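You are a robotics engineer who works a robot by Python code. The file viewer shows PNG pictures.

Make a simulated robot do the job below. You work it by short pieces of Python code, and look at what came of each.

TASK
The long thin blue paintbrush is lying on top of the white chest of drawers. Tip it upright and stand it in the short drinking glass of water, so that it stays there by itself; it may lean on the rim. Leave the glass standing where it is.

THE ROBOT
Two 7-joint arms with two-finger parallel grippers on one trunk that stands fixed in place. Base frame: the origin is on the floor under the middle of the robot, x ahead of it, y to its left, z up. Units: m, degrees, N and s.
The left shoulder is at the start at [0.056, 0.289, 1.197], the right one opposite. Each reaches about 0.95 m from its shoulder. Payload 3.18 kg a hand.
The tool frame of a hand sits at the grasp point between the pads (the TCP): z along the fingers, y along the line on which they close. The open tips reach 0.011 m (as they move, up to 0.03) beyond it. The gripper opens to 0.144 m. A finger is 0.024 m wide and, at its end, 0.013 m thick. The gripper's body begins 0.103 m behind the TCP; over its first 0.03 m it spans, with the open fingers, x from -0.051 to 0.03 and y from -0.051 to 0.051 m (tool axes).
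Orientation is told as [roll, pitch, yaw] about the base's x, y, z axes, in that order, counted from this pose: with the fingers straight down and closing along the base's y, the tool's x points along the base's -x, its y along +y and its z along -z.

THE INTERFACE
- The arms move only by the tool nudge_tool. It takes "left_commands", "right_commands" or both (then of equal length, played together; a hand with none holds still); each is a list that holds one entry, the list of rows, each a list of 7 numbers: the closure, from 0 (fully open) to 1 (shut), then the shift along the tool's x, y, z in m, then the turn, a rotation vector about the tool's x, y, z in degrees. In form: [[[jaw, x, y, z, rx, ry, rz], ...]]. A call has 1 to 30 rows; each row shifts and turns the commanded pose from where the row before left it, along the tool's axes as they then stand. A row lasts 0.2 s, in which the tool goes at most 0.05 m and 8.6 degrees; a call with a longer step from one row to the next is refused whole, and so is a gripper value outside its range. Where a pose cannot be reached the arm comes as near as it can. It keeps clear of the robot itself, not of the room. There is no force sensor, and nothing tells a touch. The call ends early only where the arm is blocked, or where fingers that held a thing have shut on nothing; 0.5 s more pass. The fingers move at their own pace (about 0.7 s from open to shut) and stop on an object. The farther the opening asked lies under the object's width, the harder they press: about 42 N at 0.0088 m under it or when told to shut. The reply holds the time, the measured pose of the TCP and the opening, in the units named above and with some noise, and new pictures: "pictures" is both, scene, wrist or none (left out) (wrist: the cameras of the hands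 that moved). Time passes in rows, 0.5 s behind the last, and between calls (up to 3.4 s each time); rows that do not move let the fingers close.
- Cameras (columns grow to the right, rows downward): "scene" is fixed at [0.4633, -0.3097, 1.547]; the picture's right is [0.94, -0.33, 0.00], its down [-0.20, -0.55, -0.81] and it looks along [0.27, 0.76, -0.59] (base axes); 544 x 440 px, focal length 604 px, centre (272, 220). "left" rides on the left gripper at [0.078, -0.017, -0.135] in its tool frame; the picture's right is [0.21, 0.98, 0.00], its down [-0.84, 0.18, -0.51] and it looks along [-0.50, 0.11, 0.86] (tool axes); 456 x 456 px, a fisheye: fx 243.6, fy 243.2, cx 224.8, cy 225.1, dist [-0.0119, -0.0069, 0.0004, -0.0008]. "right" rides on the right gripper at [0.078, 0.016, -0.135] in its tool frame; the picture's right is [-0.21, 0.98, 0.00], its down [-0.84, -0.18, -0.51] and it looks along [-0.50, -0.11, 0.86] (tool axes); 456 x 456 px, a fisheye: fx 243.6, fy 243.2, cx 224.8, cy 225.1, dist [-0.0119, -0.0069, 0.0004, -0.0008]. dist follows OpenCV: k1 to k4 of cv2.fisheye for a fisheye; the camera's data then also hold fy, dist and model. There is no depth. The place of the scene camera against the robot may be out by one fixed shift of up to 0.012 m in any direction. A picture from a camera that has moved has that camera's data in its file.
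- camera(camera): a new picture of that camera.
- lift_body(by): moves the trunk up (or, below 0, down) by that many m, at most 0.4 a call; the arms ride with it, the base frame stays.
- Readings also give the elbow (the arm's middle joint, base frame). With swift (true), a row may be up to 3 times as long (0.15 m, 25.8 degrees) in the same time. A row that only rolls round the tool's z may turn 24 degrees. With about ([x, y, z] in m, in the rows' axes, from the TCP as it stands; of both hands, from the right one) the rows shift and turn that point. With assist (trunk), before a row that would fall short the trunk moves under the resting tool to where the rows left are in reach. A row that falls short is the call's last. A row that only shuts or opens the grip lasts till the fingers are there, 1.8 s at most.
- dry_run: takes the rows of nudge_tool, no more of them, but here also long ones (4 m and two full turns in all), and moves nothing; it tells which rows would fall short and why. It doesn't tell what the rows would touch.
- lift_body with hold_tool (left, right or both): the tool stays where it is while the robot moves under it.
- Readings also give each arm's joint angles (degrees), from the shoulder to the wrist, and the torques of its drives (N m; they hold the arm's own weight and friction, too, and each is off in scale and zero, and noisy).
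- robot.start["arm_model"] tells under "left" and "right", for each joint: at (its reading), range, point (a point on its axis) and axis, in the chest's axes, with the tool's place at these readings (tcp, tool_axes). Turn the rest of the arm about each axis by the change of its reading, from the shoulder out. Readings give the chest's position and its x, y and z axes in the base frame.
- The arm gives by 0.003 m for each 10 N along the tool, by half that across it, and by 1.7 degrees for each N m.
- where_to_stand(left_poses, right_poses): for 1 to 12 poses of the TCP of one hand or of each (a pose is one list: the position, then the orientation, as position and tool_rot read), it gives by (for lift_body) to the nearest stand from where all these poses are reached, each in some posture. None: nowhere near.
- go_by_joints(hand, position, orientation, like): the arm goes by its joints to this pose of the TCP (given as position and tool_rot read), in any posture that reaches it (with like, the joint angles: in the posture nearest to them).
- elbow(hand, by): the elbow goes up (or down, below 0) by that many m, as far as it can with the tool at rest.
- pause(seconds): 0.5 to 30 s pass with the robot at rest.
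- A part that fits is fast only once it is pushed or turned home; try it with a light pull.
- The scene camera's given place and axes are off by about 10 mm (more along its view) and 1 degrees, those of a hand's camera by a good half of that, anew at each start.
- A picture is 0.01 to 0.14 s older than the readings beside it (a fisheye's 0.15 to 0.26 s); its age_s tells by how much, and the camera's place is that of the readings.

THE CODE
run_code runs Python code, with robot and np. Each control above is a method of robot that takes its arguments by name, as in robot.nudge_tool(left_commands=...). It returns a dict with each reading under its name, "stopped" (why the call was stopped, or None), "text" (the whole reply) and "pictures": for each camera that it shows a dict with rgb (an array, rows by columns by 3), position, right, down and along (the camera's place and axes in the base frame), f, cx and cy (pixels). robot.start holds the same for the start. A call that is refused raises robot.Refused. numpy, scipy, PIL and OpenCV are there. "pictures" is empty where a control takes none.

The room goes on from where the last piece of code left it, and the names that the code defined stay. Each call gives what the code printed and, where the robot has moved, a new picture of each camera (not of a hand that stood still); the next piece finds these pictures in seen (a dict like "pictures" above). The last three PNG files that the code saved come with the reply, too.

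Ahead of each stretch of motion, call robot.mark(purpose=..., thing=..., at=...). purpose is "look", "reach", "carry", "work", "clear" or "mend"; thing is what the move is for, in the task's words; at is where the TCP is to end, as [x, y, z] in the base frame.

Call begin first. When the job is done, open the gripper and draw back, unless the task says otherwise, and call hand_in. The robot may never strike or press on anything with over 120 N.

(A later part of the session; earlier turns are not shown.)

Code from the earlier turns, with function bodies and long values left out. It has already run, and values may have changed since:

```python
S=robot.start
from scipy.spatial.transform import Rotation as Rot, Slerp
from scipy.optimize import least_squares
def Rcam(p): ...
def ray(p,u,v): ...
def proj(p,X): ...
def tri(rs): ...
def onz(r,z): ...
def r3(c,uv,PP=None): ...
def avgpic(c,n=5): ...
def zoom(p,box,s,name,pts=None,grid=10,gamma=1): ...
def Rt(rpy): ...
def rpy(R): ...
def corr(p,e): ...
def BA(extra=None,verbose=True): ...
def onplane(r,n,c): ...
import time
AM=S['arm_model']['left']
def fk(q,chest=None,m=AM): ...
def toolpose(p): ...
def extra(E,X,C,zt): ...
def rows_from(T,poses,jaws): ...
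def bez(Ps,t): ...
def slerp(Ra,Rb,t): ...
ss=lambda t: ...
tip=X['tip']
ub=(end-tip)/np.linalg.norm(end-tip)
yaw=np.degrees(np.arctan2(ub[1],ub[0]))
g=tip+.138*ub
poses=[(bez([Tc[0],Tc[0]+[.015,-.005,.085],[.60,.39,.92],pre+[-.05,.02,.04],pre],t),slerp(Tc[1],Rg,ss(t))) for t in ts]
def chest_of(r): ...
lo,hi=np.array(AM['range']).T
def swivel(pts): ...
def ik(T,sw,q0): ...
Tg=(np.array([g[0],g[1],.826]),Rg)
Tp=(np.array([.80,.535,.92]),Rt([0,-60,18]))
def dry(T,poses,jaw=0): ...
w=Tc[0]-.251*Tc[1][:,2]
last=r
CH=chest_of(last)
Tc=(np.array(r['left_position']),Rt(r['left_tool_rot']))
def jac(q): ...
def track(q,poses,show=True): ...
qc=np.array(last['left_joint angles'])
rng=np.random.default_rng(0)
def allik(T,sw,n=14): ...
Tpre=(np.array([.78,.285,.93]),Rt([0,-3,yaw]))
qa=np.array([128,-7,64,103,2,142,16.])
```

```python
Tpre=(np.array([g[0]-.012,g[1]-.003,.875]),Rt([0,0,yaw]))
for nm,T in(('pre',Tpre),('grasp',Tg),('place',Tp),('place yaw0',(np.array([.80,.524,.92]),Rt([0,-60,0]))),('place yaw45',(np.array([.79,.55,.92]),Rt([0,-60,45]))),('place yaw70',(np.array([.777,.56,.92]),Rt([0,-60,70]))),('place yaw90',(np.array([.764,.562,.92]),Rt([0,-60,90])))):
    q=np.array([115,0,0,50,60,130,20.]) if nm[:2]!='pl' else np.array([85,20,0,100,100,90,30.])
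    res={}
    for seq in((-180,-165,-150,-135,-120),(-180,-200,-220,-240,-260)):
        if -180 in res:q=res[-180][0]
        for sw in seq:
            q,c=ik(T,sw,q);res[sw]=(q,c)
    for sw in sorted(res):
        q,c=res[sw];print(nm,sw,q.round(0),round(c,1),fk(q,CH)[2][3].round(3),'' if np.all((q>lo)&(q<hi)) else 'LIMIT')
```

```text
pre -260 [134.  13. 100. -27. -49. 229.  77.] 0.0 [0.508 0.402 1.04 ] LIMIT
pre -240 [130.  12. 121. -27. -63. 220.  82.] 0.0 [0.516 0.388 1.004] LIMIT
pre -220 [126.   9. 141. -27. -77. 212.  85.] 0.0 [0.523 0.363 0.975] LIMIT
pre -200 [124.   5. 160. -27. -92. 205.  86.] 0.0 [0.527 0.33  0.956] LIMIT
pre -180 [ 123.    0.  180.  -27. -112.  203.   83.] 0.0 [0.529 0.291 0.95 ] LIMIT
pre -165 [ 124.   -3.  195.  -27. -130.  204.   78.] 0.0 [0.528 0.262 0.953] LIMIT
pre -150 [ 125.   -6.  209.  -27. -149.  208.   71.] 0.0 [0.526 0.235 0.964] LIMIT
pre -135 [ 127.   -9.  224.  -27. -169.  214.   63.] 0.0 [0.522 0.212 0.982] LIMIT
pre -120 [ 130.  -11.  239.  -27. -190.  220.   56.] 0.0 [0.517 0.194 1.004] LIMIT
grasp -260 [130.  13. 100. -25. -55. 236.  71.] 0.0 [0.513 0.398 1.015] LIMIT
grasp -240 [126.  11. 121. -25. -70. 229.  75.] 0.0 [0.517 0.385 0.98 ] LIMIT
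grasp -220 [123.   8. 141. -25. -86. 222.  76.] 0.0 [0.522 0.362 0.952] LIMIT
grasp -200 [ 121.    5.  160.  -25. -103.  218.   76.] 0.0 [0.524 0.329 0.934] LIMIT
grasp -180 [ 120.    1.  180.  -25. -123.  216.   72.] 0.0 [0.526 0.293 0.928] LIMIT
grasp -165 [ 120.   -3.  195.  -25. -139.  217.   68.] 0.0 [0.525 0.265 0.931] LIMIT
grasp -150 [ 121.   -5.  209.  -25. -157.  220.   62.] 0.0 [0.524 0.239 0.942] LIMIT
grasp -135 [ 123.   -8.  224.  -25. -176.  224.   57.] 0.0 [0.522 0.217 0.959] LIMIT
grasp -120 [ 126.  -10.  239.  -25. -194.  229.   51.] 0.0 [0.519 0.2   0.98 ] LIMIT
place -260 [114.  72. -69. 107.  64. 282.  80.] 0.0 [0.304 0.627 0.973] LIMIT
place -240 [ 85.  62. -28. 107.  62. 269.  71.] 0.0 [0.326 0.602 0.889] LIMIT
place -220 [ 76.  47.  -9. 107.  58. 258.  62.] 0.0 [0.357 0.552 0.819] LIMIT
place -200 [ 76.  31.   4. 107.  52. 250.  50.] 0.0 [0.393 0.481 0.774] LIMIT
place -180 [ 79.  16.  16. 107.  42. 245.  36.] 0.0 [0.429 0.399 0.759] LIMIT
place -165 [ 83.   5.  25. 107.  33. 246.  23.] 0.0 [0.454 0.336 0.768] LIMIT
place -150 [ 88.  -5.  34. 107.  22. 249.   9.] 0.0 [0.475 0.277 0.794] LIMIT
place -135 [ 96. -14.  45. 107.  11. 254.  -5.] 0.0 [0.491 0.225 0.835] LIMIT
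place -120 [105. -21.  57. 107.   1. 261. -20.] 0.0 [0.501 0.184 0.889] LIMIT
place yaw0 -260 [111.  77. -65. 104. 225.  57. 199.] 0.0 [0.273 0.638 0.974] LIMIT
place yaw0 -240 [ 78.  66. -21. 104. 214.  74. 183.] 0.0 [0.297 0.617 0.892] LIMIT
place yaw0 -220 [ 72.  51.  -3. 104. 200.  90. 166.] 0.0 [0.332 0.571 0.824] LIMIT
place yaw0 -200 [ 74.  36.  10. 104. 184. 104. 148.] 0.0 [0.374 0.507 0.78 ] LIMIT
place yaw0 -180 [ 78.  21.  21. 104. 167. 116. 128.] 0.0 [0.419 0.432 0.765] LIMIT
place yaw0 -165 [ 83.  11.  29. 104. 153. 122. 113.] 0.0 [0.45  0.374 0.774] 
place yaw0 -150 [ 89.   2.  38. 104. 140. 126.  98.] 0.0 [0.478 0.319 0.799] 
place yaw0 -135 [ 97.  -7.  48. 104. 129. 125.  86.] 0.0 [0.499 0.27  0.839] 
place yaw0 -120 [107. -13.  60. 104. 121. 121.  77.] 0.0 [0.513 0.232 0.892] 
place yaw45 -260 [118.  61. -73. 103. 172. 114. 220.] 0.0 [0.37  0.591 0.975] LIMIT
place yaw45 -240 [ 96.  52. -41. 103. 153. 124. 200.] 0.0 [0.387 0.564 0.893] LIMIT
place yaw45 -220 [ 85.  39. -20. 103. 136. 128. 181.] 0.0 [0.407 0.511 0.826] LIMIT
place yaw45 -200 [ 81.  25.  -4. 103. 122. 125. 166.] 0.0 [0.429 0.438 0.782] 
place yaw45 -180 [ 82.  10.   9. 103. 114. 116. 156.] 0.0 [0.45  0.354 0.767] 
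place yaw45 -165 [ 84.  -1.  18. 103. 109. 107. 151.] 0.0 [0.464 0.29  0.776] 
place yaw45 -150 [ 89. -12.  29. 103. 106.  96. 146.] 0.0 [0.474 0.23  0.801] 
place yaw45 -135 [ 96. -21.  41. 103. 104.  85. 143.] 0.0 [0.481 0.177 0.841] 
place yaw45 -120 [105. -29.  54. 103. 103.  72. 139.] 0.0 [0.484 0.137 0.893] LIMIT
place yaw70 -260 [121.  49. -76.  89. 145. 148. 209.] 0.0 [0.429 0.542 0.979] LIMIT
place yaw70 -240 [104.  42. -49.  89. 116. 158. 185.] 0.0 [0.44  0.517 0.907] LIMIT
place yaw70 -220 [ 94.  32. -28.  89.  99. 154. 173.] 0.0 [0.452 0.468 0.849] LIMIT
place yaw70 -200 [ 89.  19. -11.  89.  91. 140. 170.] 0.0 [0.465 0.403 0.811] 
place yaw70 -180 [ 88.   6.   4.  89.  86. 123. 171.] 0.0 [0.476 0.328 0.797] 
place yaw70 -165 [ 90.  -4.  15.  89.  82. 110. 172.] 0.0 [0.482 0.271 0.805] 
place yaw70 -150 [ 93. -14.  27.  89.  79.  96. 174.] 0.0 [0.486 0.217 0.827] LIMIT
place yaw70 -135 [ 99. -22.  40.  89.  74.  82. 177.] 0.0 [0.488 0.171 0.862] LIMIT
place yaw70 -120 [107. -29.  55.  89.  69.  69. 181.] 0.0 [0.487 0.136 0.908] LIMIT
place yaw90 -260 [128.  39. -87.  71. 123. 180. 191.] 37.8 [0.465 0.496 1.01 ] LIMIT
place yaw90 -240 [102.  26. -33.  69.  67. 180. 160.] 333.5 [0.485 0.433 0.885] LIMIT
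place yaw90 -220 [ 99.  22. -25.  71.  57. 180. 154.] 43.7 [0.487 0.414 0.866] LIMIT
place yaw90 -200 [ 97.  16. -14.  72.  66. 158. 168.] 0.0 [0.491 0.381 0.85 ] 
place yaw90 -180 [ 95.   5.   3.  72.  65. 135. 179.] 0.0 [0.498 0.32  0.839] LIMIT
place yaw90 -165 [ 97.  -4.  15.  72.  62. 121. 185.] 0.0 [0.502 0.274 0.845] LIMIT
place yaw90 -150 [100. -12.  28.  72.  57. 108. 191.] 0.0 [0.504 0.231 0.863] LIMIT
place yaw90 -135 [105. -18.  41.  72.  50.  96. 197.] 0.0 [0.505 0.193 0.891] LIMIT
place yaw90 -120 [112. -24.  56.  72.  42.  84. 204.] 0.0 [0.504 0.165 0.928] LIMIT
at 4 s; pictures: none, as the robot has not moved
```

```python
AX=[np.array(a)/np.linalg.norm(a) for a in AM['axis']];PT=[np.array(p) for p in AM['point']]
KK=[np.array([[0,-a[2],a[1]],[a[2],0,-a[0]],[-a[1],a[0],0]]) for a in AX];K2=[k@k for k in KK];I3=np.eye(3)
TA=np.array(AM['tool_axes']).T;u_,s_,v_=np.linalg.svd(TA);TA=u_@v_;TC=np.array(AM['tcp'])
def fk(q,chest):
    R=chest[1];t=chest[0];pts=np.zeros((7,3))
    for i in range(7):
        pts[i]=R@PT[i]+t;a=np.radians(q[i]-AM['at'][i]);Ri=I3+np.sin(a)*KK[i]+(1-np.cos(a))*K2[i]
        R=R@Ri;t=pts[i]-R@PT[i]
    return R@TC+t,R@TA,pts
def ikb(T,sw,q0,ch):
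    def f(q):
        p,R,pts=fk(q,ch)
        return np.r_[(p-T[0])*1000,Rot.from_matrix(T[1].T@R).as_rotvec(degrees=True)*5,((swivel(pts)-sw+180)%360-180)*5]
    l=[-90,-89,-200,11,-400,0,-400];h=[250,89,200,170,400,180,400]
    s=least_squares(f,np.clip(q0,np.array(l)+8,np.array(h)-25),bounds=(l,h));return s.x,s.cost
CH0=chest_of(S);CH1=chest_of(last)
def chest_at(f): return CH1[0]+(CH0[0]-CH1[0])*f,Rot.from_euler('y',34.17+(1.74-34.17)*f,degrees=True).as_matrix()
CH=chest_at(0)
def show(nm,T,sws,q0,ch):
    for sw in sws:
        q,c=ikb(T,sw,np.array(q0,float),ch);print(nm,sw,q.round(0),round(c,1),fk(q,ch)[2][3].round(3),'' if np.all((q>lo)&(q<hi)) else 'LIMIT')
show('pre',Tpre,(-220,-200,-180,-165,-150,-135),[115,0,0,50,110,130,130],CH)
show('grasp',Tg,(-220,-200,-180,-165,-150,-135),[115,0,0,50,110,130,130],CH)
for f in(.5,1):
  for y in(-15,0,15,30,45):
    T=(np.array([.764+.038*np.cos(np.radians(y)),.524+.038*np.sin(np.radians(y)),.92]),Rt([0,-60,y]))
    show(f'place f{f} yaw{y}',T,(-200,-180,-160,-140),[70,10,20,90,130,120,120],chest_at(f))
```

```text
pre -220 [119.  15. -38.  47. 137. 180. 123.] 1.1 [0.523 0.363 0.976] LIMIT
pre -200 [120.   6. -19.  35. 113. 180. 112.] 139.0 [0.529 0.318 0.988] LIMIT
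pre -180 [121.   0.  -0.  32.  90. 180. 105.] 187.9 [0.53  0.291 0.994] LIMIT
pre -165 [120.  -4.  15.  34.  73. 180. 100.] 161.2 [0.53  0.272 0.991] LIMIT
pre -150 [119.  -9.  29.  40.  55. 180.  93.] 68.6 [0.528 0.244 0.981] LIMIT
pre -135 [120. -16.  43.  48.  51. 167.  98.] 0.0 [0.522 0.212 0.982] LIMIT
grasp -220 [115.  15. -38.  46. 159. 155. 145.] 0.0 [0.521 0.362 0.952] 
grasp -200 [111.   8. -19.  46. 113. 180. 114.] 0.0 [0.524 0.329 0.934] LIMIT
grasp -180 [112.   1.   0.  42.  90. 180. 105.] 14.2 [0.527 0.293 0.937] LIMIT
grasp -165 [111.  -5.  14.  44.  73. 180.  98.] 3.3 [0.526 0.266 0.935] LIMIT
grasp -150 [113. -10.  28.  46.  71. 164. 107.] 0.0 [0.524 0.239 0.942] LIMIT
grasp -135 [116. -15.  43.  46.  67. 151. 114.] 0.0 [0.522 0.217 0.959] 
place f0.5 yaw-15 -200 [ 54.  33.   9.  85. 206.  85. 132.] 0.0 [0.315 0.493 0.867] LIMIT
place f0.5 yaw-15 -180 [ 58.  21.  23.  85. 189.  98. 117.] 0.0 [0.351 0.43  0.854] LIMIT
place f0.5 yaw-15 -160 [ 65.  10.  36.  85. 171. 108. 100.] 0.0 [0.389 0.367 0.867] LIMIT
place f0.5 yaw-15 -140 [ 74.   0.  51.  85. 153. 114.  83.] 0.0 [0.424 0.313 0.904] 
place f0.5 yaw0 -200 [ 52.  30.   8.  92. 189.  83. 150.] 0.0 [0.313 0.477 0.851] LIMIT
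place f0.5 yaw0 -180 [ 56.  17.  21.  92. 176.  92. 133.] 0.0 [0.347 0.406 0.837] LIMIT
place f0.5 yaw0 -160 [ 62.   5.  34.  92. 162.  98. 116.] 0.0 [0.383 0.336 0.851] 
place f0.5 yaw0 -140 [ 71.  -6.  48.  92. 150. 101. 100.] 0.0 [0.417 0.275 0.891] 
place f0.5 yaw15 -200 [ 53.  27.   4.  96. 169.  86. 166.] 0.0 [0.32  0.458 0.844] LIMIT
place f0.5 yaw15 -180 [ 55.  13.  17.  96. 159.  90. 149.] 0.0 [0.349 0.382 0.83 ] 
place f0.5 yaw15 -160 [ 61.   0.  30.  96. 150.  90. 133.] 0.0 [0.38  0.307 0.844] 
place f0.5 yaw15 -140 [ 70. -11.  45.  96. 143.  88. 118.] 0.0 [0.41  0.242 0.885] 
place f0.5 yaw30 -200 [ 55.  24.  -1.  95. 149.  93. 178.] 0.0 [0.337 0.439 0.846] LIMIT
place f0.5 yaw30 -180 [ 57.  10.  13.  95. 141.  90. 163.] 0.0 [0.358 0.361 0.831] 
place f0.5 yaw30 -160 [ 61.  -3.  27.  95. 135.  85. 150.] 0.0 [0.382 0.284 0.846] 
place f0.5 yaw30 -140 [ 69. -15.  42.  95. 130.  77. 138.] 0.0 [0.405 0.217 0.887] 
place f0.5 yaw45 -200 [ 59.  21.  -6.  90. 131. 102. 186.] 0.0 [0.359 0.419 0.856] LIMIT
place f0.5 yaw45 -180 [ 59.   8.   9.  90. 123.  94. 176.] 0.0 [0.373 0.343 0.842] LIMIT
place f0.5 yaw45 -160 [ 63.  -5.  23.  90. 117.  83. 168.] 0.0 [0.39  0.267 0.856] 
place f0.5 yaw45 -140 [ 70. -17.  39.  90. 112.  71. 161.] 0.0 [0.407 0.202 0.895] 
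place f1 yaw-15 -200 [ 40.  29.   5.  66. 215.  67. 126.] 0.0 [0.278 0.468 0.969] LIMIT
place f1 yaw-15 -180 [ 43.  19.  21.  66. 199.  77. 114.] 0.0 [0.302 0.418 0.959] LIMIT
place f1 yaw-15 -160 [ 48.  10.  36.  66. 183.  84. 101.] 0.0 [0.33  0.37  0.969] LIMIT
place f1 yaw-15 -140 [ 55.   3.  53.  66. 168.  90.  88.] 0.0 [0.359 0.33  0.996] LIMIT
place f1 yaw0 -200 [ 37.  26.   3.  74. 196.  62. 151.] 0.0 [0.269 0.452 0.949] LIMIT
place f1 yaw0 -180 [ 39.  15.  19.  74. 186.  69. 135.] 0.0 [0.292 0.394 0.938] LIMIT
place f1 yaw0 -160 [ 44.   5.  34.  74. 175.  74. 120.] 0.0 [0.321 0.337 0.949] LIMIT
place f1 yaw0 -140 [ 52.  -4.  51.  74. 164.  77. 105.] 0.0 [0.351 0.29  0.98 ] 
place f1 yaw15 -200 [ 37.  24.   0.  77. 174.  63. 174.] 0.0 [0.272 0.435 0.941] LIMIT
place f1 yaw15 -180 [ 38.  12.  16.  77. 167.  65. 157.] 0.0 [0.292 0.372 0.93 ] LIMIT
place f1 yaw15 -160 [ 43.   1.  31.  77. 160.  65. 142.] 0.0 [0.317 0.31  0.941] 
place f1 yaw15 -140 [ 51.  -8.  48.  77. 155.  64. 126.] 0.0 [0.344 0.258 0.974] 
place f1 yaw30 -200 [ 39.  21.  -4.  76. 153.  70. 192.] 0.0 [0.287 0.417 0.944] LIMIT
place f1 yaw30 -180 [ 40.   9.  12.  76. 146.  66. 178.] 0.0 [0.301 0.353 0.933] LIMIT
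place f1 yaw30 -160 [ 44.  -2.  28.  76. 141.  61. 165.] 0.0 [0.32  0.291 0.944] 
place f1 yaw30 -140 [ 51. -11.  45.  76. 137.  55. 152.] 0.0 [0.343 0.238 0.976] 
place f1 yaw45 -200 [ 43.  18.  -9.  70. 135.  80. 205.] 0.0 [0.311 0.397 0.958] LIMIT
place f1 yaw45 -180 [ 43.   7.   8.  70. 126.  73. 196.] 0.0 [0.319 0.338 0.948] LIMIT
place f1 yaw45 -160 [ 46.  -3.  25.  70. 119.  64. 188.] 0.0 [0.333 0.279 0.958] LIMIT
place f1 yaw45 -140 [ 53. -13.  42.  70. 112.  53. 181.] 0.0 [0.35  0.229 0.988] LIMIT
at 4 s; pictures: none, as the robot has not moved
```

```python
from scipy.optimize import minimize
def spheres(q,ch,op=.072):
    p,R,pts=fk(q,ch);Sx=[]
    for t in(.4,.7,1):Sx.append(np.r_[pts[1]+(pts[3]-pts[1])*t,.075])
    for t in(.25,.5,.75,1):Sx.append(np.r_[pts[3]+(pts[5]-pts[3])*t,.055])
    for v,r in(((0,0,-.19),.045),((-.01,0,-.135),.066),((.088,-.017,-.15),.028),((0,op+.006,.005),.018),((0,-op-.006,.005),.018),((0,op+.008,-.045),.02),((0,-op-.008,-.045),.02)):
        Sx.append(np.r_[p+R@v,r])
    return np.array(Sx),p,R
CYL={'jug':(.62,.69,.075,.96),'jugh':(.69,.645,.025,.94),'glass':(.764,.524,.04,.887),'bottle':(.917,.452,.034,1.01),'spray':(.985,.337,.045,1.03),'stone':(.493,.509,.035,.835),'nail':(.595,.395,.05,.835),'sponge':(.825,.155,.06,.83)}
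def clear(Sx):
    c=Sx[:,:3];r=Sx[:,3];a=(c[:,0]+c[:,1])/1.4142;b=(c[:,0]-c[:,1])/1.4142;z=c[:,2];D={}
    def box(a0,a1,b0,b1,z0,z1):
        d=np.stack([np.maximum(a0-a,a-a1),np.maximum(b0-b,b-b1),np.maximum(z0-z,z-z1)])
        return np.linalg.norm(np.maximum(d,0),axis=0)+np.minimum(d.max(0),0)-r
    D['chest']=box(.59,1.05,-.14,.56,0,.795);D['tray']=box(.62,.82,-.10,.22,0,.816);D['table']=box(0,1.05,-2,-.25,0,.82)
    D['wall']=1.05-a-r;D['rwall']=.67-b-r;D['shelf']=box(.80,1.06,-.35,.7,1.28,1.7);D['brk']=box(.88,1.06,-.16,-.11,1.13,1.3)
    for n,(x,y,R_,h) in CYL.items():
        d=np.stack([np.hypot(c[:,0]-x,c[:,1]-y)-R_,z-h]);D[n]=np.linalg.norm(np.maximum(d,0),axis=0)+np.minimum(d.max(0),0)-r
    D['rarm']=np.hypot(c[:,0]-.42,c[:,1]-.013)-.10-r
    return {k:float(v.min()) for k,v in D.items()}
def seg(qa,qb,n=10,op=.025,verbose=False):
    out=[spheres(qa+(qb-qa)*t,CH,op) for t in np.linspace(0,1,n+1)]
    ps=np.array([o[1] for o in out]);d=ps[-1]-ps[0];tt=np.clip((ps-ps[0])@d/(d@d),0,1)
    dev=np.linalg.norm(ps-ps[0]-tt[:,None]*d,axis=1);dev2=np.linalg.norm(ps-ps[0]-np.linspace(0,1,n+1)[:,None]*d,axis=1)
    L=np.linalg.norm(np.diff(ps,axis=0),axis=1).sum()
    A=sum(np.arccos(np.clip((np.trace(a[2].T@b[2])-1)/2,-1,1)) for a,b in zip(out,out[1:]))
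    cl=[clear(o[0]) for o in out]
    if verbose:
        for o,c,dv,d2 in zip(out,cl,dev,dev2):k=min(c,key=c.get);print(o[1].round(3),'z',o[2][:,2].round(2),'x',o[2][:,0].round(2),'elb',o[0][2,:3].round(2),k,round(c[k],3),round(dv,3),round(d2,3))
        print('L',L,'A',np.degrees(A))
    return L,A,dev2.max(),np.array([min(c.values()) for c in cl]),min(ps[0,2],ps[-1,2])-ps[:,2].min()
q_s=np.array([124,-5,62,106,12,138,16.])
Tpre=(np.array([.79,.286,.92]),Rt([0,-4,yaw]))
q_e,c=ik(Tpre,90,np.array([142,29,-90,62,144,-130,96.]));print(q_e,c,fk(q_s,CH)[0])
def cost(x,nv):
    Q=[q_s]+list(x.reshape(nv,7))+[q_e];J=0
    for i,(a,b) in enumerate(zip(Q,Q[1:])):
        L,A,dev,cl,sink=seg(a,b,8)
        J+=L+.15*A+.0008*np.linalg.norm(b-a)+300*np.sum(np.maximum(.075-cl,0)**2)+300*max(sink-.01,0)**2
        if i>0:J+=600*max(dev-.16,0)**2
    return J
bd=[(90,165),(-3,90),(-140,140),(15,135),(-155,155),(-145,145),(-165,165)]
t0=time.time();best=[]
for x0 in([125,10,40,80,30,-60,20],[130,10,0,60,60,-110,60],[130,20,50,90,15,0,0]):
    s=minimize(lambda x:cost(x*50,1),np.array(x0)/50,bounds=np.array(bd)/50,method='L-BFGS-B',options=dict(maxiter=40));print(s.fun,(s.x*50).round(0),time.time()-t0);best.append((s.fun,s.x*50))
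qv=min(best,key=lambda a:a[0])[1];seg(q_s,qv,verbose=True);seg(qv,q_e,verbose=True);
```

```text
[ 140.9253   28.4433  -89.7535   60.8671  141.1281 -127.1154   93.6009] 1.057064356455872e-22 [0.4167 0.5995 0.9171]
80.8801789240348 [  90.   -3. -140.  135.  150. -145.  128.] 2.678520917892456
3.08309286944197 [ 146.   90. -114.  135.   74.   50.   20.] 5.7950828075408936
3.0830913871309313 [ 146.   90. -114.  135.   74.   50.   20.] 8.904318809509277
[0.417 0.599 0.917] z [-0.31  0.07 -0.95] x [-0.95  0.02  0.31] elb [0.53 0.28 1.  ] jug 0.069 0.0 0.0
[0.339 0.652 1.032] z [-0.32  0.36 -0.88] x [-0.95 -0.18  0.27] elb [0.53 0.34 1.02] shelf 0.054 0.148 0.156
[0.252 0.655 1.146] z [-0.44  0.58 -0.68] x [-0.89 -0.39  0.24] elb [0.51 0.39 1.04] shelf 0.102 0.287 0.295
[0.177 0.608 1.251] z [-0.63  0.67 -0.4 ] x [-0.77 -0.61  0.19] elb [0.49 0.44 1.05] stone 0.146 0.404 0.407
[0.135 0.522 1.337] z [-0.81  0.59 -0.08] x [-0.59 -0.8   0.12] elb [0.47 0.48 1.06] jug 0.135 0.483 0.483
[0.141 0.418 1.396] z [-0.9   0.36  0.25] x [-0.37 -0.93  0.01] elb [0.43 0.52 1.07] jug 0.129 0.511 0.516
[0.198 0.322 1.422] z [-0.84  0.05  0.54] x [-0.14 -0.98 -0.13] elb [0.4  0.56 1.06] rarm 0.12 0.481 0.5
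[0.296 0.255 1.409] z [-0.62 -0.26  0.74] x [ 0.05 -0.95 -0.3 ] elb [0.35 0.6  1.05] rarm 0.076 0.4 0.435
[0.412 0.233 1.357] z [-0.26 -0.48  0.84] x [ 0.14 -0.88 -0.46] elb [0.31 0.62 1.04] rarm 0.09 0.287 0.323
[0.518 0.254 1.264] z [ 0.15 -0.58  0.8 ] x [ 0.13 -0.8  -0.59] elb [0.25 0.64 1.01] table 0.113 0.15 0.173
[0.587 0.298 1.139] z [ 0.52 -0.55  0.65] x [ 0.02 -0.76 -0.65] elb [0.2  0.65 0.99] table 0.09 0.0 0.0
L 1.3326422793151418 A 235.07226700603087
[0.587 0.298 1.139] z [ 0.52 -0.55  0.65] x [ 0.02 -0.76 -0.65] elb [0.2  0.65 0.99] table 0.09 0.0 0.0
[0.659 0.279 1.099] z [ 0.64 -0.64  0.43] x [-0.12 -0.64 -0.76] elb [0.23 0.65 1.  ] table 0.102 0.031 0.058
[0.722 0.27  1.057] z [ 0.72 -0.67  0.19] x [-0.27 -0.52 -0.81] elb [0.27 0.64 1.01] nail 0.108 0.049 0.105
[0.771 0.268 1.017] z [ 0.76 -0.65 -0.05] x [-0.43 -0.44 -0.79] elb [0.3  0.62 1.03] nail 0.106 0.056 0.138
[0.806 0.27  0.98 ] z [ 0.75 -0.59 -0.29] x [-0.57 -0.37 -0.73] elb [0.34 0.61 1.04] spray 0.109 0.055 0.157
[0.826 0.274 0.949] z [ 0.7  -0.51 -0.5 ] x [-0.7  -0.34 -0.63] elb [0.37 0.59 1.05] spray 0.093 0.048 0.16
[0.833 0.278 0.927] z [ 0.6  -0.42 -0.68] x [-0.8  -0.32 -0.51] elb [0.4  0.56 1.06] spray 0.09 0.044 0.149
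[0.829 0.281 0.913] z [ 0.47 -0.32 -0.82] x [-0.87 -0.31 -0.38] elb [0.42 0.53 1.07] sponge 0.081 0.04 0.124
[0.817 0.283 0.908] z [ 0.33 -0.21 -0.92] x [-0.92 -0.31 -0.26] elb [0.45 0.5  1.07] sponge 0.073 0.03 0.088
[0.803 0.284 0.911] z [ 0.19 -0.1  -0.98] x [-0.94 -0.29 -0.15] elb [0.47 0.47 1.08] sponge 0.072 0.016 0.046
[0.79  0.286 0.92 ] z [ 0.07  0.02 -1.  ] x [-0.96 -0.27 -0.07] elb [0.49 0.43 1.08] shelf 0.067 0.0 0.0
L 0.39418427632159797 A 131.46600116268232
at 4 s; pictures: none, as the robot has not moved
```

```python
def cost2(x,nv):
    Q=[q_s]+list(x.reshape(nv,7))+[q_e];J=0
    for i,(a,b) in enumerate(zip(Q,Q[1:])):
        L,A,dev,cl,sink=seg(a,b,8)
        J+=L+.15*A+.0008*np.linalg.norm(b-a)+200*np.sum(np.maximum(.06-cl,0)**2)+300*max(sink-.01,0)**2
        J+=300*max(dev-.16,0)**2
    return J
t0=time.time();best=[]
for x0 in([[120,5,62,106,12,0,16],[130,8,0,50,60,-100,60]],[[120,5,62,106,-20,-10,16],[130,20,-30,70,80,-110,60]],
          [[120,5,62,106,12,0,16],[125,8,40,70,10,-90,30],[135,20,-40,50,90,-110,70]]):
    nv=len(x0)
    s=minimize(lambda x:cost2(x*50,nv),np.ravel(x0)/50,bounds=np.array(bd*nv)/50,method='SLSQP',options=dict(maxiter=50));print(s.fun,(s.x*50).round(0),time.time()-t0);best.append((s.fun,(s.x*50).reshape(nv,7)))
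for J,Qv in (min(best[:2],key=lambda a:a[0]),best[2]):
    Q=[q_s]+list(Qv)+[q_e];print('====',J)
    for a,b in zip(Q,Q[1:]):seg(a,b,6,verbose=True)
```

```text
7.585883292452516 [ 117.   -3.   87.  135.  -56.  -15.    4.  106.   -3.   -0.   82.  -19. -145.   49.] 6.517373561859131
2.950540370891031 [ 121.   -3.   90.  135.   84.  -62.   72.  115.   41.   23.  117.  128. -145.  121.] 13.432191610336304
3.4629640477664774 [ 125.   -3.   96.  132.   32.  -40.   82.  115.   -3.   38.  135.  -25. -145.  131.  110.   -3.  -27.   72.   16. -145.  147.] 27.42682671546936
==== 2.950540370891031
[0.417 0.599 0.917] z [-0.31  0.07 -0.95] x [-0.95  0.02  0.31] elb [0.53 0.28 1.  ] jug 0.069 0.0 0.0
[0.335 0.655 0.918] z [-0.52  0.25 -0.82] x [-0.83  0.1   0.56] elb [0.53 0.29 0.99] brk 0.078 0.08 0.08
[0.28  0.723 0.942] z [-0.63  0.5  -0.6 ] x [-0.66  0.05  0.75] elb [0.53 0.29 0.99] table 0.092 0.135 0.137
[0.251 0.78  0.988] z [-0.64  0.72 -0.28] x [-0.51 -0.11  0.86] elb [0.53 0.29 0.98] nail 0.087 0.155 0.163
[0.244 0.804 1.053] z [-0.55  0.83  0.09] x [-0.37 -0.34  0.87] elb [0.53 0.3  0.98] nail 0.081 0.135 0.149
[0.259 0.786 1.118] z [-0.38  0.8   0.46] x [-0.24 -0.57  0.78] elb [0.53 0.3  0.97] nail 0.075 0.078 0.093
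[0.296 0.735 1.164] z [-0.13  0.65  0.75] x [-0.13 -0.76  0.64] elb [0.53 0.3  0.96] nail 0.069 0.0 0.0
L 0.4841087931454775 A 131.99068322724005
[0.296 0.735 1.164] z [-0.13  0.65  0.75] x [-0.13 -0.76  0.64] elb [0.53 0.3  0.96] nail 0.069 0.0 0.0
[0.304 0.683 1.269] z [-0.02  0.35  0.94] x [-0.14 -0.93  0.34] elb [0.53 0.35 0.96] nail 0.058 0.089 0.089
[0.33  0.612 1.341] z [0.16 0.02 0.99] x [-0.14 -0.99  0.04] elb [0.52 0.39 0.96] nail 0.058 0.14 0.145
[0.374 0.539 1.374] z [ 0.38 -0.26  0.89] x [-0.15 -0.96 -0.22] elb [0.5  0.43 0.97] stone 0.063 0.15 0.162
[0.429 0.483 1.371] z [ 0.62 -0.43  0.66] x [-0.18 -0.89 -0.41] elb [0.48 0.47 0.97] stone 0.058 0.122 0.14
[0.487 0.454 1.34 ] z [ 0.81 -0.46  0.36] x [-0.22 -0.81 -0.55] elb [0.46 0.5  0.97] stone 0.06 0.068 0.084
[0.538 0.455 1.293] z [ 0.93 -0.36  0.04] x [-0.26 -0.73 -0.63] elb [0.43 0.54 0.97] shelf 0.06 0.0 0.0
L 0.5331491692121647 A 129.30407981573453
[0.538 0.455 1.293] z [ 0.93 -0.36  0.04] x [-0.26 -0.73 -0.63] elb [0.43 0.54 0.97] shelf 0.06 0.0 0.0
[0.611 0.366 1.265] z [ 0.83 -0.5  -0.25] x [-0.52 -0.54 -0.66] elb [0.45 0.52 0.99] shelf 0.066 0.076 0.076
[0.669 0.289 1.211] z [ 0.67 -0.53 -0.51] x [-0.72 -0.34 -0.6 ] elb [0.46 0.5  1.01] shelf 0.063 0.123 0.127
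[0.713 0.235 1.138] z [ 0.5  -0.46 -0.73] x [-0.86 -0.2  -0.46] elb [0.47 0.48 1.03] shelf 0.066 0.139 0.147
[0.746 0.215 1.056] z [ 0.33 -0.33 -0.89] x [-0.94 -0.14 -0.3 ] elb [0.48 0.46 1.05] shelf 0.066 0.121 0.134
[0.771 0.232 0.979] z [ 0.18 -0.16 -0.97] x [-0.97 -0.17 -0.16] elb [0.48 0.45 1.07] shelf 0.056 0.073 0.085
[0.79  0.286 0.92 ] z [ 0.07  0.02 -1.  ] x [-0.96 -0.27 -0.07] elb [0.49 0.43 1.08] shelf 0.067 0.0 0.0
L 0.5852520235063241 A 97.68633360319404
==== 3.4629640477664774
[0.417 0.599 0.917] z [-0.31  0.07 -0.95] x [-0.95  0.02  0.31] elb [0.53 0.28 1.  ] jug 0.069 0.0 0.0
[0.318 0.633 0.924] z [-0.6   0.15 -0.79] x [-0.79  0.04  0.61] elb [0.53 0.29 1.  ] brk 0.075 0.078 0.082
[0.247 0.679 0.947] z [-0.77  0.3  -0.56] x [-0.57  0.04  0.82] elb [0.53 0.29 1.  ] brk 0.092 0.122 0.135
[0.213 0.733 0.976] z [-0.81  0.51 -0.31] x [-0.35  0.01  0.94] elb [0.53 0.29 0.99] nail 0.099 0.13 0.155
[0.217 0.783 0.998] z [-0.69  0.72 -0.09] x [-0.17 -0.04  0.98] elb [0.53 0.3  0.99] nail 0.096 0.107 0.139
[0.254 0.818 1.003] z [-0.45  0.89  0.06] x [-0.05 -0.1   0.99] elb [0.53 0.3  0.99] nail 0.093 0.063 0.087
[0.313 0.828 0.987] z [-0.12  0.99  0.11] x [ 0.01 -0.11  0.99] elb [0.53 0.3  0.99] table 0.076 0.0 0.0
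L 0.43061456881303606 A 117.60973265996675
[0.313 0.828 0.987] z [-0.12  0.99  0.11] x [ 0.01 -0.11  0.99] elb [0.53 0.3  0.99] table 0.076 0.0 0.0
[0.381 0.823 1.045] z [0.16 0.97 0.16] x [ 0.17 -0.19  0.97] elb [0.53 0.3  0.98] nail 0.086 0.081 0.081
[0.439 0.799 1.069] z [0.4  0.91 0.08] x [ 0.33 -0.23  0.92] elb [0.53 0.3  0.98] brk 0.078 0.127 0.127
[0.476 0.763 1.066] z [ 0.53  0.84 -0.1 ] x [ 0.5  -0.22  0.84] elb [0.53 0.3  0.97] brk 0.065 0.138 0.138
[0.485 0.72  1.045] z [ 0.55  0.76 -0.33] x [ 0.67 -0.16  0.73] elb [0.53 0.3  0.97] jug 0.059 0.116 0.117
[0.464 0.669 1.019] z [ 0.45  0.69 -0.57] x [ 0.82 -0.07  0.57] elb [0.53 0.29 0.96] jug 0.064 0.068 0.069
[0.421 0.611 0.999] z [ 0.25  0.61 -0.75] x [0.93 0.07 0.37] elb [0.53 0.29 0.95] nail 0.063 0.0 0.0
L 0.3933111838731682 A 102.02487902713987
[0.421 0.611 0.999] z [ 0.25  0.61 -0.75] x [0.93 0.07 0.37] elb [0.53 0.29 0.95] nail 0.063 0.0 0.0
[0.501 0.603 1.078] z [ 0.32  0.71 -0.63] x [ 0.94 -0.18  0.28] elb [0.53 0.28 0.95] nail 0.064 0.081 0.081
[0.586 0.562 1.138] z [ 0.4   0.76 -0.52] x [ 0.91 -0.39  0.13] elb [0.53 0.28 0.95] shelf 0.053 0.13 0.13
[0.668 0.499 1.168] z [ 0.47  0.77 -0.43] x [ 0.84 -0.54 -0.07] elb [0.53 0.27 0.94] shelf 0.042 0.144 0.145
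[0.742 0.426 1.165] z [ 0.51  0.77 -0.38] x [ 0.73 -0.63 -0.28] elb [0.53 0.27 0.94] shelf 0.048 0.122 0.127
[0.802 0.357 1.13 ] z [ 0.53  0.77 -0.36] x [ 0.59 -0.64 -0.49] elb [0.53 0.26 0.93] tray 0.056 0.071 0.078
[0.844 0.304 1.069] z [ 0.51  0.78 -0.36] x [ 0.44 -0.6  -0.67] elb [0.52 0.26 0.92] tray 0.053 0.0 0.0
L 0.6255944202270887 A 92.87560185994523
[0.844 0.304 1.069] z [ 0.51  0.78 -0.36] x [ 0.44 -0.6  -0.67] elb [0.52 0.26 0.92] tray 0.053 0.0 0.0
[0.877 0.267 1.062] z [ 0.63  0.65 -0.42] x [ 0.12 -0.62 -0.78] elb [0.53 0.28 0.95] spray 0.064 0.05 0.056
[0.891 0.245 1.035] z [ 0.66  0.53 -0.53] x [-0.21 -0.55 -0.81] elb [0.53 0.31 0.98] spray 0.066 0.079 0.085
[0.887 0.241 0.998] z [ 0.6   0.43 -0.68] x [-0.51 -0.45 -0.73] elb [0.53 0.34 1.01] spray 0.07 0.086 0.088
[0.866 0.252 0.96 ] z [ 0.45  0.33 -0.83] x [-0.75 -0.36 -0.55] elb [0.52 0.37 1.04] spray 0.08 0.07 0.071
[0.831 0.27  0.932] z [ 0.26  0.2  -0.94] x [-0.9  -0.31 -0.32] elb [0.5  0.4  1.06] sponge 0.08 0.039 0.039
[0.79  0.286 0.92 ] z [ 0.07  0.02 -1.  ] x [-0.96 -0.27 -0.07] elb [0.49 0.43 1.08] shelf 0.067 0.0 0.0
L 0.2633709753902864 A 109.50103613281529
at 4 s; pictures: none, as the robot has not moved
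```

```python
Tc=(np.array(last['left_position']),Rt(last['left_tool_rot']));qc=np.array(last['left_joint angles'])
off=Tc[0]-fk(qc,CH)[0];print(off)
def jposes(Q,ns):
    out=[]
    for a,b,n in zip(Q,Q[1:],ns):
        a=np.array(a,float);b=np.array(b,float)
        for t in np.arange(1,n+1)/n:
            p,R,_=fk(a+(b-a)*t,CH);out.append((p+off,R))
    return out
for q1 in(113,125,140):
    ps=jposes([qc,[q1,10,65,100,15,110,16],[q1,10,65,25,15,100,16],[q1,-22,65,25,15,100,16]],[4,8,16])
    try:print(q1,dry(Tc,ps))
    except Exception as e:print(e)
```

```text
[-0.0005 -0.0011 -0.0012]
113 every row is in reach
125 every row is in reach
140 every row is in reach
at 4 s; pictures: scene
```

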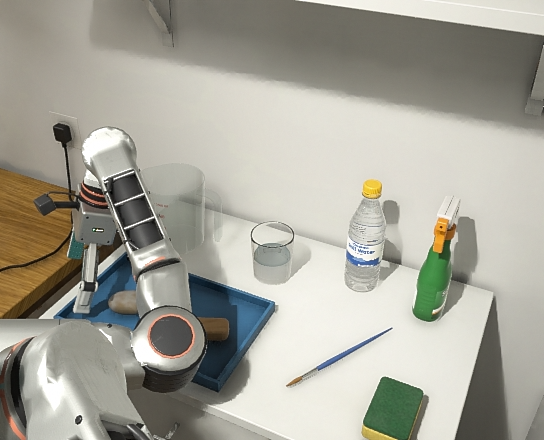

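```python
def t(nm,Q,ns):
    try:print(nm,dry(Tc,jposes([qc]+Q,ns))[:200])
    except Exception as e:print(nm,e)
for q1 in(113,135):
    t(f'straight {q1}',[[q1,10,65,100,15,110,16],[q1,10,65,22,15,100,16],[q1,-44,65,22,15,100,16]],[4,8,18])
t('q2 bent, wrist eased',[[113,-6.9,65.6,109.4,15,110,16],[113,-22.9,65.6,109.4,15,110,16]],[4,16])
for i,d in((0,30),(0,-20),(1,-15),(2,30),(2,-30),(3,20),(4,-40),(4,40),(5,20),(6,40),(6,-40)):
    q=qc.copy();q[i]+=d;t(f'j{i+1} {d}',[q],[10])
```

```text
straight 113 left hand would fall short: row 25, 26, 27, 28, 29, 30 (row 25: the arm would meet the robot's body; short by 0.028 m and 2.0 degrees; no clear posture reaches the last pose from here; it does with th
straight 135 left hand would fall short: row 24, 25, 26, 27, 28, 29, 30 (row 24: the arm would meet the robot's body; short by 0.028 m and 2.0 degrees; no clear posture reaches the last pose from here; it does wit
q2 bent, wrist eased every row is in reach
j1 30 left hand would fall short: row 6, 7, 8, 9, 10 (row 6: the arm would meet the robot's body; short by 0.014 m and 3.0 degrees; another posture of the arm reaches the last pose; with assist the robot lo
j1 -20 every row is in reach
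j2 -15 left hand would fall short: row 6, 7, 8, 9, 10 (row 6: the arm would meet the robot's body; short by 0.011 m and 2.0 degrees; another posture of the arm reaches the last pose; with assist the robot lo
j3 30 left hand would fall short: row 9, 10 (row 9: the arm would meet the robot's body; short by 0.007 m and 1.0 degrees; another posture of the arm reaches the last pose; with assist the robot looks for a
j3 -30 every row is in reach
j4 20 every row is in reach
j5 -40 every row is in reach
j5 40 every row is in reach
j6 20 every row is in reach
j7 40 every row is in reach
j7 -40 every row is in reach
at 4 s; pictures: scene
```

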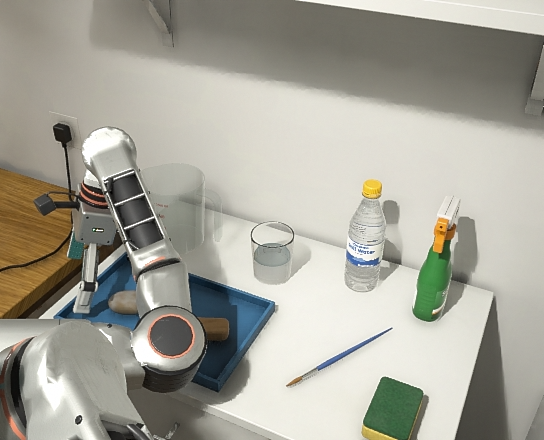

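```python
def H(q): return (q[0]-113.2)/16-(q[1]+6.9)/8+(q[2]-65.6)/25
def ikH(T,q0,ch,h=0):
    def f(q):
        p,R,pts=fk(q,ch)
        return np.r_[(p-T[0])*1000,Rot.from_matrix(T[1].T@R).as_rotvec(degrees=True)*5,(H(q)-h)*50]
    l=[-90,-89,-200,11,-400,0,-400];hh=[250,89,200,170,400,180,400]
    s=least_squares(f,np.clip(q0,np.array(l)+8,np.array(hh)-25),bounds=(l,hh));return s.x,s.cost
def Rh(roll,pitch,yaw): return Rt([roll,pitch,yaw])
qg0=np.array([115,-13,38,46,67,153,112.])
for s_ in(.13,.14,.15):
  gg=tip+s_*ub
  for ro,pi in((0,0),(0,-3),(4,0),(4,-3)):
    o=[]
    for z in(.826,.87):
        q,c=ikH((np.array([gg[0],gg[1],z]),Rh(ro,pi,yaw)),qg0,CH);o.append(f'{q.round(0)} {c:.0f}')
    print(s_,ro,pi,*o)
Tpre=(np.array([g[0],g[1],.865]),Rh(3,-2,yaw));q_p,c=ikH(Tpre,qg0,CH);print(q_p,c)
seg(qc,q_p,10,verbose=True)
ps=jposes([qc,q_p],[20])
for ro,pi in((0,0),(0,-2),(2,-2)):
    Tg=(np.array([g[0],g[1],.82]),Rh(ro,pi,yaw))
    print(dry(Tc,ps+[(Tpre[0]+(Tg[0]-Tpre[0])*t_,slerp(Tpre[1],Tg[1],min(1,t_*2))) for t_ in np.linspace(.2,1,5)]))
```

```text
0.13 0 0 [114. -15.  39.  50.  64. 158. 107.] 0 [118. -13.  37.  46.  53. 171.  97.] 0
0.13 0 -3 [111. -17.  37.  55.  65. 157. 107.] 0 [116. -15.  36.  52.  55. 169.  97.] 0
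0.13 4 0 [114. -15.  38.  47.  63. 157. 110.] 0 [119. -14.  36.  43.  55. 167. 101.] 0
0.13 4 -3 [112. -17.  36.  53.  64. 155. 109.] 0 [116. -15.  34.  50.  56. 166. 101.] 0
0.14 0 0 [116. -14.  40.  45.  69. 152. 114.] 0 [121. -12.  39.  40.  64. 160. 109.] 0
0.14 0 -3 [113. -16.  39.  51.  70. 152. 113.] 0 [118. -14.  37.  47.  64. 160. 107.] 0
0.14 4 0 [116. -14.  39.  42.  68. 151. 117.] 0 [121. -12.  37.  37.  64. 158. 113.] 0
0.14 4 -3 [114. -16.  37.  49.  69. 150. 115.] 0 [118. -14.  35.  45.  63. 158. 110.] 0
0.15 0 0 [118. -12.  42.  39.  74. 146. 121.] 0 [123. -10.  41.  34.  71. 151. 119.] 0
0.15 0 -3 [115. -14.  40.  46.  74. 147. 118.] 0 [120. -12.  38.  42.  70. 153. 115.] 0
0.15 4 0 [119. -12.  41.  36.  73. 145. 124.] 0 [124. -10.  39.  30.  71. 149. 123.] 0
0.15 4 -3 [116. -14.  39.  44.  72. 145. 121.] 0 [120. -12.  37.  39.  69. 151. 117.] 0
[118.0805 -13.8539  36.2432  44.9363  62.6871 159.2941 108.4588] 1.7336722872543184e-23
[0.418 0.579 0.836] z [-0.35 -0.   -0.94] x [-0.94  0.    0.35] elb [0.53 0.27 0.93] tray -0.003 0.0 0.0
[0.477 0.589 0.846] z [-0.29  0.08 -0.96] x [-0.96 -0.04  0.28] elb [0.53 0.27 0.93] stone -0.0 0.043 0.043
[0.537 0.588 0.857] z [-0.21  0.14 -0.97] x [-0.98 -0.06  0.21] elb [0.53 0.26 0.94] jug -0.007 0.077 0.077
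[0.595 0.577 0.868] z [-0.14  0.18 -0.97] x [-0.99 -0.08  0.13] elb [0.53 0.26 0.94] jug -0.007 0.101 0.101
[0.65  0.555 0.877] z [-0.07  0.2  -0.98] x [-0.99 -0.1   0.05] elb [0.53 0.25 0.95] jug 0.014 0.116 0.116
[0.699 0.525 0.884] z [-0.02  0.2  -0.98] x [-0.99 -0.11 -0.01] elb [0.53 0.25 0.95] glass 0.01 0.119 0.12
[0.742 0.487 0.888] z [ 0.03  0.19 -0.98] x [-0.99 -0.13 -0.05] elb [0.53 0.24 0.96] glass -0.017 0.113 0.115
[0.777 0.443 0.888] z [ 0.06  0.16 -0.98] x [-0.98 -0.15 -0.08] elb [0.53 0.24 0.96] glass -0.007 0.096 0.1
[0.803 0.395 0.884] z [ 0.06  0.13 -0.99] x [-0.98 -0.18 -0.09] elb [0.53 0.23 0.96] bottle 0.035 0.071 0.075
[0.82  0.346 0.876] z [ 0.05  0.1  -0.99] x [-0.97 -0.22 -0.07] elb [0.52 0.23 0.97] bottle 0.05 0.039 0.042
[0.828 0.296 0.865] z [ 0.02  0.06 -1.  ] x [-0.96 -0.27 -0.03] elb [0.52 0.22 0.97] sponge 0.041 0.0 0.0
L 0.5719322427344351 A 40.751176251680484
every row is in reach
every row is in reach
every row is in reach
at 4 s; pictures: scene
```

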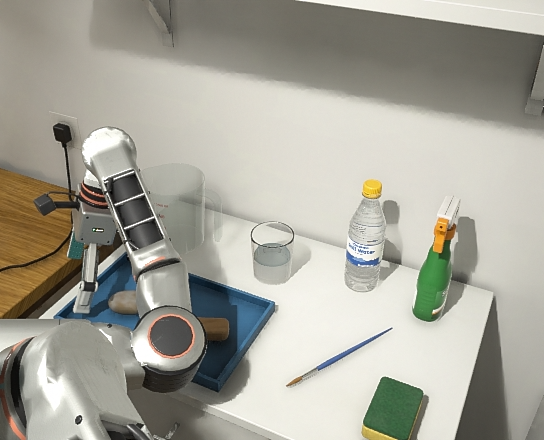

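```python
def spheres(q,ch,op=.072):
    p,R,pts=fk(q,ch);Sx=[];ex=.02*(1-(op/.072)**2)
    for t in(.4,.7,1):Sx.append(np.r_[pts[1]+(pts[3]-pts[1])*t,.07])
    for t in(.25,.5,.75,1):Sx.append(np.r_[pts[3]+(pts[5]-pts[3])*t,.055])
    for v,r in(((0,0,-.19),.045),((-.01,0,-.135),.066),((.088,-.017,-.15),.028),((0,op+.006,ex-.003),.016),((0,-op-.006,ex-.003),.016),((0,op+.008,ex-.045),.02),((0,-op-.008,ex-.045),.02)):
        Sx.append(np.r_[p+R@v,r])
    return np.array(Sx),p,R
sg=.142;g=tip+sg*ub
Tpre=(np.array([g[0],g[1],.865]),Rh(3,-2,yaw));q_p,c=ikH(Tpre,qg0,CH)
N=16;TT=np.arange(N+1)/N
opf=lambda t:.072-(.072-.02)*ss((t-.15)/.45)
def pcost(x,verbose=False):
    Q=[bez([qc,x[:7],x[7:],q_p],t) for t in TT];o=[spheres(q,CH,opf(t)) for q,t in zip(Q,TT)]
    ps=np.array([a[1] for a in o]);J=N*np.sum(np.diff(ps,axis=0)**2)+N*2e-5*np.sum(np.diff(Q,axis=0)**2)
    for q,t,a in zip(Q,TT,o):
        c=clear(a[0]);ce=clear(a[0][:5]);ch=clear(a[0][5:])
        J+=100*sum(max(.075-c[k],0)**2 for k in('jug','jugh','glass','bottle','spray'))
        J+=200*sum(max(min(.045,.005+t*.25)-ch[k],0)**2 for k in('tray','stone','nail','chest','sponge'))
        J+=200*max(.055-min(ce.values()),0)**2+5*max(H(q),0)**2+.003*max(q[5]-150-6*t**4,0)**2+.01*max(-18-q[1],0)**2
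        if verbose:print(q.round(0),round(H(q),2),a[1].round(3),rpy(a[2]).round(0),'elbz',a[0][2,2].round(3),{k:round(v,3) for k,v in ch.items() if v<.07})
    return J
x0=np.r_[qc+(q_p-qc)/3+[8,-3,-15,10,0,0,0],qc+(q_p-qc)*2/3+[0,-4,-10,10,0,-10,0]]
s=minimize(lambda x:pcost(x*30),x0/30,method='BFGS',options=dict(maxiter=60));xb=s.x*30;print(s.fun);pcost(xb,True)
n=18;ts=[(0.5*ss(i/n)+0.5*i/n) for i in range(1,n+1)]
ps=[(lambda a:(a[0]+off,a[1]))(fk(bez([qc,xb[:7],xb[7:],q_p],t_),CH)) for t_ in ts]
Tg=(np.array([g[0],g[1],.82]),Rh(0,0,yaw))
print(dry(Tc,ps+[(Tpre[0]+(Tg[0]-Tpre[0])*t_,slerp(Tpre[1],Tg[1],min(1,t_*2))) for t_ in np.linspace(.2,1,5)]))
```

```text
1.3029431596430159
[113.  -7.  66. 109.  15. 143.  16.] 0.0 [0.418 0.579 0.836] [-0. 21. -0.] elbz 0.929 {'chest': 0.028, 'tray': 0.007, 'table': 0.068, 'jug': 0.041, 'stone': 0.023}
[114.  -8.  59. 112.  15. 144.  22.] -0.01 [0.43  0.577 0.874] [ 8. 16.  9.] elbz 0.94 {'chest': 0.055, 'tray': 0.034, 'jug': 0.055, 'stone': 0.021}
[115. -10.  53. 113.  16. 145.  29.] -0.02 [0.446 0.574 0.908] [14.  9. 15.] elbz 0.949 {'tray': 0.06, 'stone': 0.041}
[116. -11.  48. 112.  17. 146.  35.] -0.03 [0.466 0.57  0.939] [19.  3. 19.] elbz 0.957 {'stone': 0.066}
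[117. -12.  44. 111.  18. 147.  41.] -0.03 [0.49  0.566 0.967] [21. -3. 22.] elbz 0.963 {}
[117. -13.  40. 108.  20. 148.  47.] -0.03 [0.517 0.56  0.991] [24. -8. 23.] elbz 0.967 {'shelf': 0.067}
[118. -13.  38. 105.  23. 149.  54.] -0.03 [0.548 0.552 1.012] [ 25. -12.  23.] elbz 0.971 {'shelf': 0.062}
[118. -14.  35. 101.  26. 149.  60.] -0.03 [0.583 0.541 1.027] [ 26. -16.  22.] elbz 0.974 {'shelf': 0.055}
[118. -14.  34.  96.  29. 150.  66.] -0.02 [0.621 0.527 1.036] [ 26. -18.  21.] elbz 0.975 {'shelf': 0.047}
[118. -15.  33.  90.  33. 150.  72.] -0.02 [0.66  0.51  1.038] [ 26. -20.  20.] elbz 0.977 {'shelf': 0.038}
[119. -15.  32.  84.  37. 151.  78.] -0.01 [0.699 0.49  1.031] [ 25. -20.  18.] elbz 0.977 {'shelf': 0.029}
[119. -15.  32.  78.  42. 151.  84.] -0.01 [0.736 0.465 1.017] [ 23. -19.  17.] elbz 0.978 {'shelf': 0.023}
[119. -15.  32.  71.  46. 152.  90.] -0.0 [0.769 0.438 0.994] [ 20. -18.  16.] elbz 0.978 {'shelf': 0.025}
[119. -15.  33.  64.  51. 153.  95.] 0.0 [0.797 0.407 0.966] [ 16. -15.  15.] elbz 0.978 {'shelf': 0.036}
[119. -14.  34.  57.  56. 154. 101.] 0.0 [0.817 0.372 0.933] [ 12. -12.  15.] elbz 0.978 {'shelf': 0.056, 'bottle': 0.068}
[119. -14.  35.  50.  60. 155. 106.] 0.0 [0.829 0.336 0.898] [ 8. -7. 15.] elbz 0.978 {'chest': 0.068, 'bottle': 0.065, 'spray': 0.049}
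[119. -13.  37.  43.  65. 156. 112.] -0.0 [0.832 0.297 0.865] [ 3. -2. 16.] elbz 0.978 {'chest': 0.037, 'spray': 0.042, 'sponge': 0.046}
every row is in reach
at 4 s; pictures: scene
```

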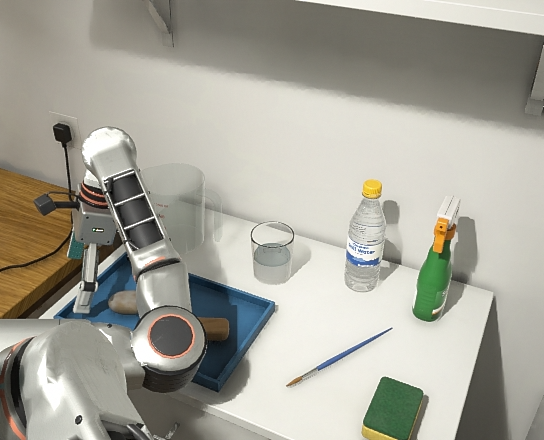

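```python
def pcost2(x):
    J=pcost(x)
    for t_ in(.5,.625,.75): J+=30*max(fk(bez([qc,x[:7],x[7:],q_p],t_),CH)[0][2]-.99,0)**2
    return J
s=minimize(lambda x:pcost2(x*30),xb/30,method='BFGS',options=dict(maxiter=40));xb=s.x*30;pcost(xb,True)
ts=[.78*(0.6*ss(i/15)+0.4*i/15) for i in range(1,16)]
bq=lambda t_:bez([qc,xb[:7],xb[7:],q_p],t_)
ps=[(lambda a:(a[0]+off,a[1]))(fk(bq(t_),CH)) for t_ in ts+[.82,.87,.92,.96,1]]
d=dry(Tc,ps+[Tg]);print(d)
rows=rows_from(Tc,ps[:15],[1-opf(t_)/.072 for t_ in ts])
print([(round(np.linalg.norm(r_[1:4]),3),round(np.linalg.norm(r_[4:]),1)) for r_ in rows])
mc=min(min(clear(spheres(bq(t_),CH,opf(t_))[0])[k] for k in('jug','jugh','glass','bottle','spray')) for t_ in ts[2:]);print(mc)
if d.startswith('every') and mc>.055:
    robot.mark(purpose="reach",thing="long thin blue paintbrush",at=[0.832,0.297,0.826])
    r=robot.nudge_tool(left_commands=[rows]);print(r['text']);last=r;Tcmd=ps[14];print(Tcmd[0],rpy(Tcmd[1]),bq(.78))
```

```text
[113.  -7.  66. 109.  15. 143.  16.] 0.0 [0.418 0.579 0.836] [-0. 21. -0.] elbz 0.929 {'chest': 0.028, 'tray': 0.007, 'table': 0.068, 'jug': 0.041, 'stone': 0.023}
[111.  -8.  57. 111.  13. 145.  23.] -0.28 [0.423 0.576 0.875] [11. 20. 10.] elbz 0.923 {'chest': 0.053, 'tray': 0.032, 'jug': 0.055, 'stone': 0.023}
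[110. -10.  49. 112.  12. 146.  29.] -0.48 [0.437 0.571 0.908] [20. 15. 18.] elbz 0.919 {'tray': 0.053, 'stone': 0.035}
[110. -11.  43. 111.  12. 147.  36.] -0.62 [0.457 0.564 0.935] [26. 10. 22.] elbz 0.918 {'stone': 0.054}
[110. -12.  39. 110.  14. 148.  42.] -0.69 [0.482 0.557 0.958] [30.  4. 24.] elbz 0.919 {}
[110. -13.  35. 107.  16. 149.  49.] -0.72 [0.513 0.55  0.978] [32. -2. 24.] elbz 0.921 {}
[110. -13.  32. 104.  19. 149.  55.] -0.71 [0.547 0.541 0.994] [33. -7. 24.] elbz 0.926 {}
[111. -14.  30. 100.  23. 150.  61.] -0.66 [0.584 0.53  1.005] [ 34. -11.  22.] elbz 0.931 {'shelf': 0.068, 'jug': 0.067}
[112. -14.  29.  95.  27. 150.  67.] -0.58 [0.624 0.517 1.012] [ 33. -14.  21.] elbz 0.938 {'shelf': 0.06}
[113. -15.  29.  89.  32. 151.  73.] -0.49 [0.664 0.501 1.013] [ 31. -16.  19.] elbz 0.945 {'shelf': 0.052}
[114. -15.  29.  84.  37. 151.  79.] -0.39 [0.704 0.482 1.008] [ 29. -18.  17.] elbz 0.952 {'shelf': 0.044}
[115. -15.  30.  77.  42. 152.  84.] -0.28 [0.741 0.458 0.996] [ 25. -18.  16.] elbz 0.959 {'shelf': 0.038}
[117. -15.  31.  71.  47. 152.  90.] -0.18 [0.774 0.431 0.979] [ 21. -17.  15.] elbz 0.965 {'shelf': 0.038}
[118. -15.  32.  64.  52. 153.  96.] -0.09 [0.8   0.4   0.956] [ 16. -15.  14.] elbz 0.971 {'shelf': 0.045, 'glass': 0.07}
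[118. -14.  34.  57.  57. 154. 101.] -0.03 [0.82  0.367 0.928] [ 11. -12.  14.] elbz 0.975 {'shelf': 0.059, 'bottle': 0.067, 'spray': 0.068}
[119. -14.  35.  50.  62. 155. 106.] 0.0 [0.83  0.332 0.898] [ 7. -7. 15.] elbz 0.978 {'chest': 0.069, 'bottle': 0.066, 'spray': 0.048}
[119. -13.  37.  43.  65. 156. 112.] -0.0 [0.832 0.297 0.865] [ 3. -2. 16.] elbz 0.978 {'chest': 0.037, 'spray': 0.042, 'sponge': 0.046}
every row is in reach
[(np.float64(0.018), np.float64(5.5)), (np.float64(0.023), np.float64(7.1)), (np.float64(0.027), np.float64(7.9)), (np.float64(0.03), np.float64(7.9)), (np.float64(0.033), np.float64(7.5)), (np.float64(0.037), np.float64(6.8)), (np.float64(0.041), np.float64(5.8)), (np.float64(0.043), np.float64(4.9)), (np.float64(0.045), np.float64(4.2)), (np.float64(0.044), np.float64(3.7)), (np.float64(0.043), np.float64(3.5)), (np.float64(0.039), np.float64(3.5)), (np.float64(0.034), np.float64(3.3)), (np.float64(0.028), np.float64(2.9)), (np.float64(0.02), np.float64(2.2))]
0.06700184021950419
time_s: 7.2
left_position: [0.7877, 0.4153, 0.9667]
left_tool_rot: [18.7, -16.0, 14.6]
left_opening: 0.0401
left_joint angles: [116.5, -14.4, 30.7, 67.1, 50.0, 153.2, 92.6]
left_joint torques: [24.95, -1.98, -5.65, 4.06, -0.16, -0.53, 0.04]
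left_elbow: [0.5198, 0.213, 0.9681]
right_position: [0.4191, 0.0133, 0.9417]
right_tool_rot: [0.2, 0.1, 0.0]
right_opening: 0.144
right_joint angles: [151.7, 9.3, -79.7, 111.9, -96.1, 112.8, -111.2]
right_joint torques: [13.99, 3.35, 9.09, -4.17, 0.14, 0.02, 0.03]
right_elbow: [0.4845, -0.3173, 1.163]
left joints allow a turn about the tool's z of: [0.0, -80.0]
trunk travel left (down, up): [-0.077, 0.292]
chest position: [0.1471, 0.0006, 0.998]
chest axes: [[0.8292, 0.0, -0.5589], [0.0, 1.0, 0.0001], [0.5589, -0.0001, 0.8292]]
[0.7868 0.4158 0.9672] [ 18.6889 -16.0961  14.6639] [117.0409 -14.8041  31.4897  67.5     49.7334 152.541   92.7064]
at 7 s; pictures: scene, left
```

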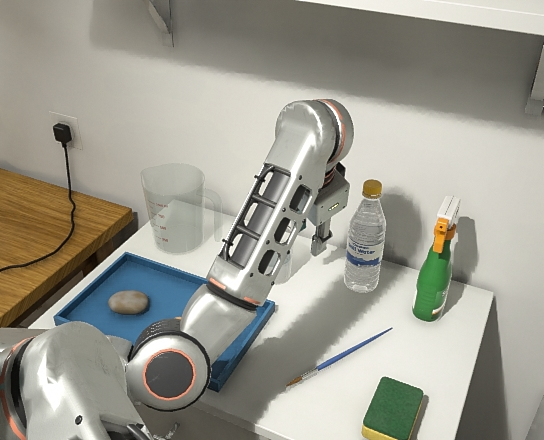

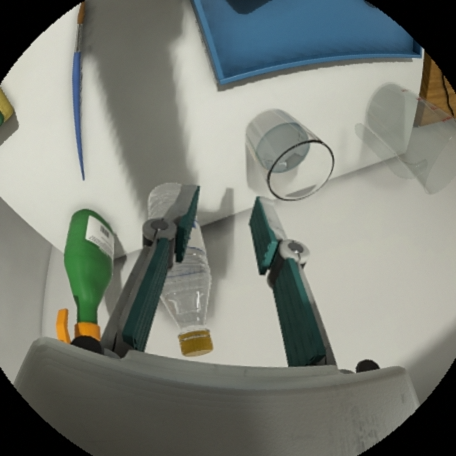

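```python
A2={c:avgpic(c) for c in('scene','left')}
zoom(A2['left'],(50,0,250,200),6,'a.png')
zoom(A2['left'],(160,30,440,290),5,'b.png')
zoom(A2['scene'],(280,170,470,330),7,'c.png')
print(toolpose(A2['left'])[0],rpy(toolpose(A2['left'])[1]))
```

```text
[0.7879 0.4158 0.9678] [ 18.9016 -15.9275  14.5259]
at 7 s; pictures: a.png, b.png, c.png
```

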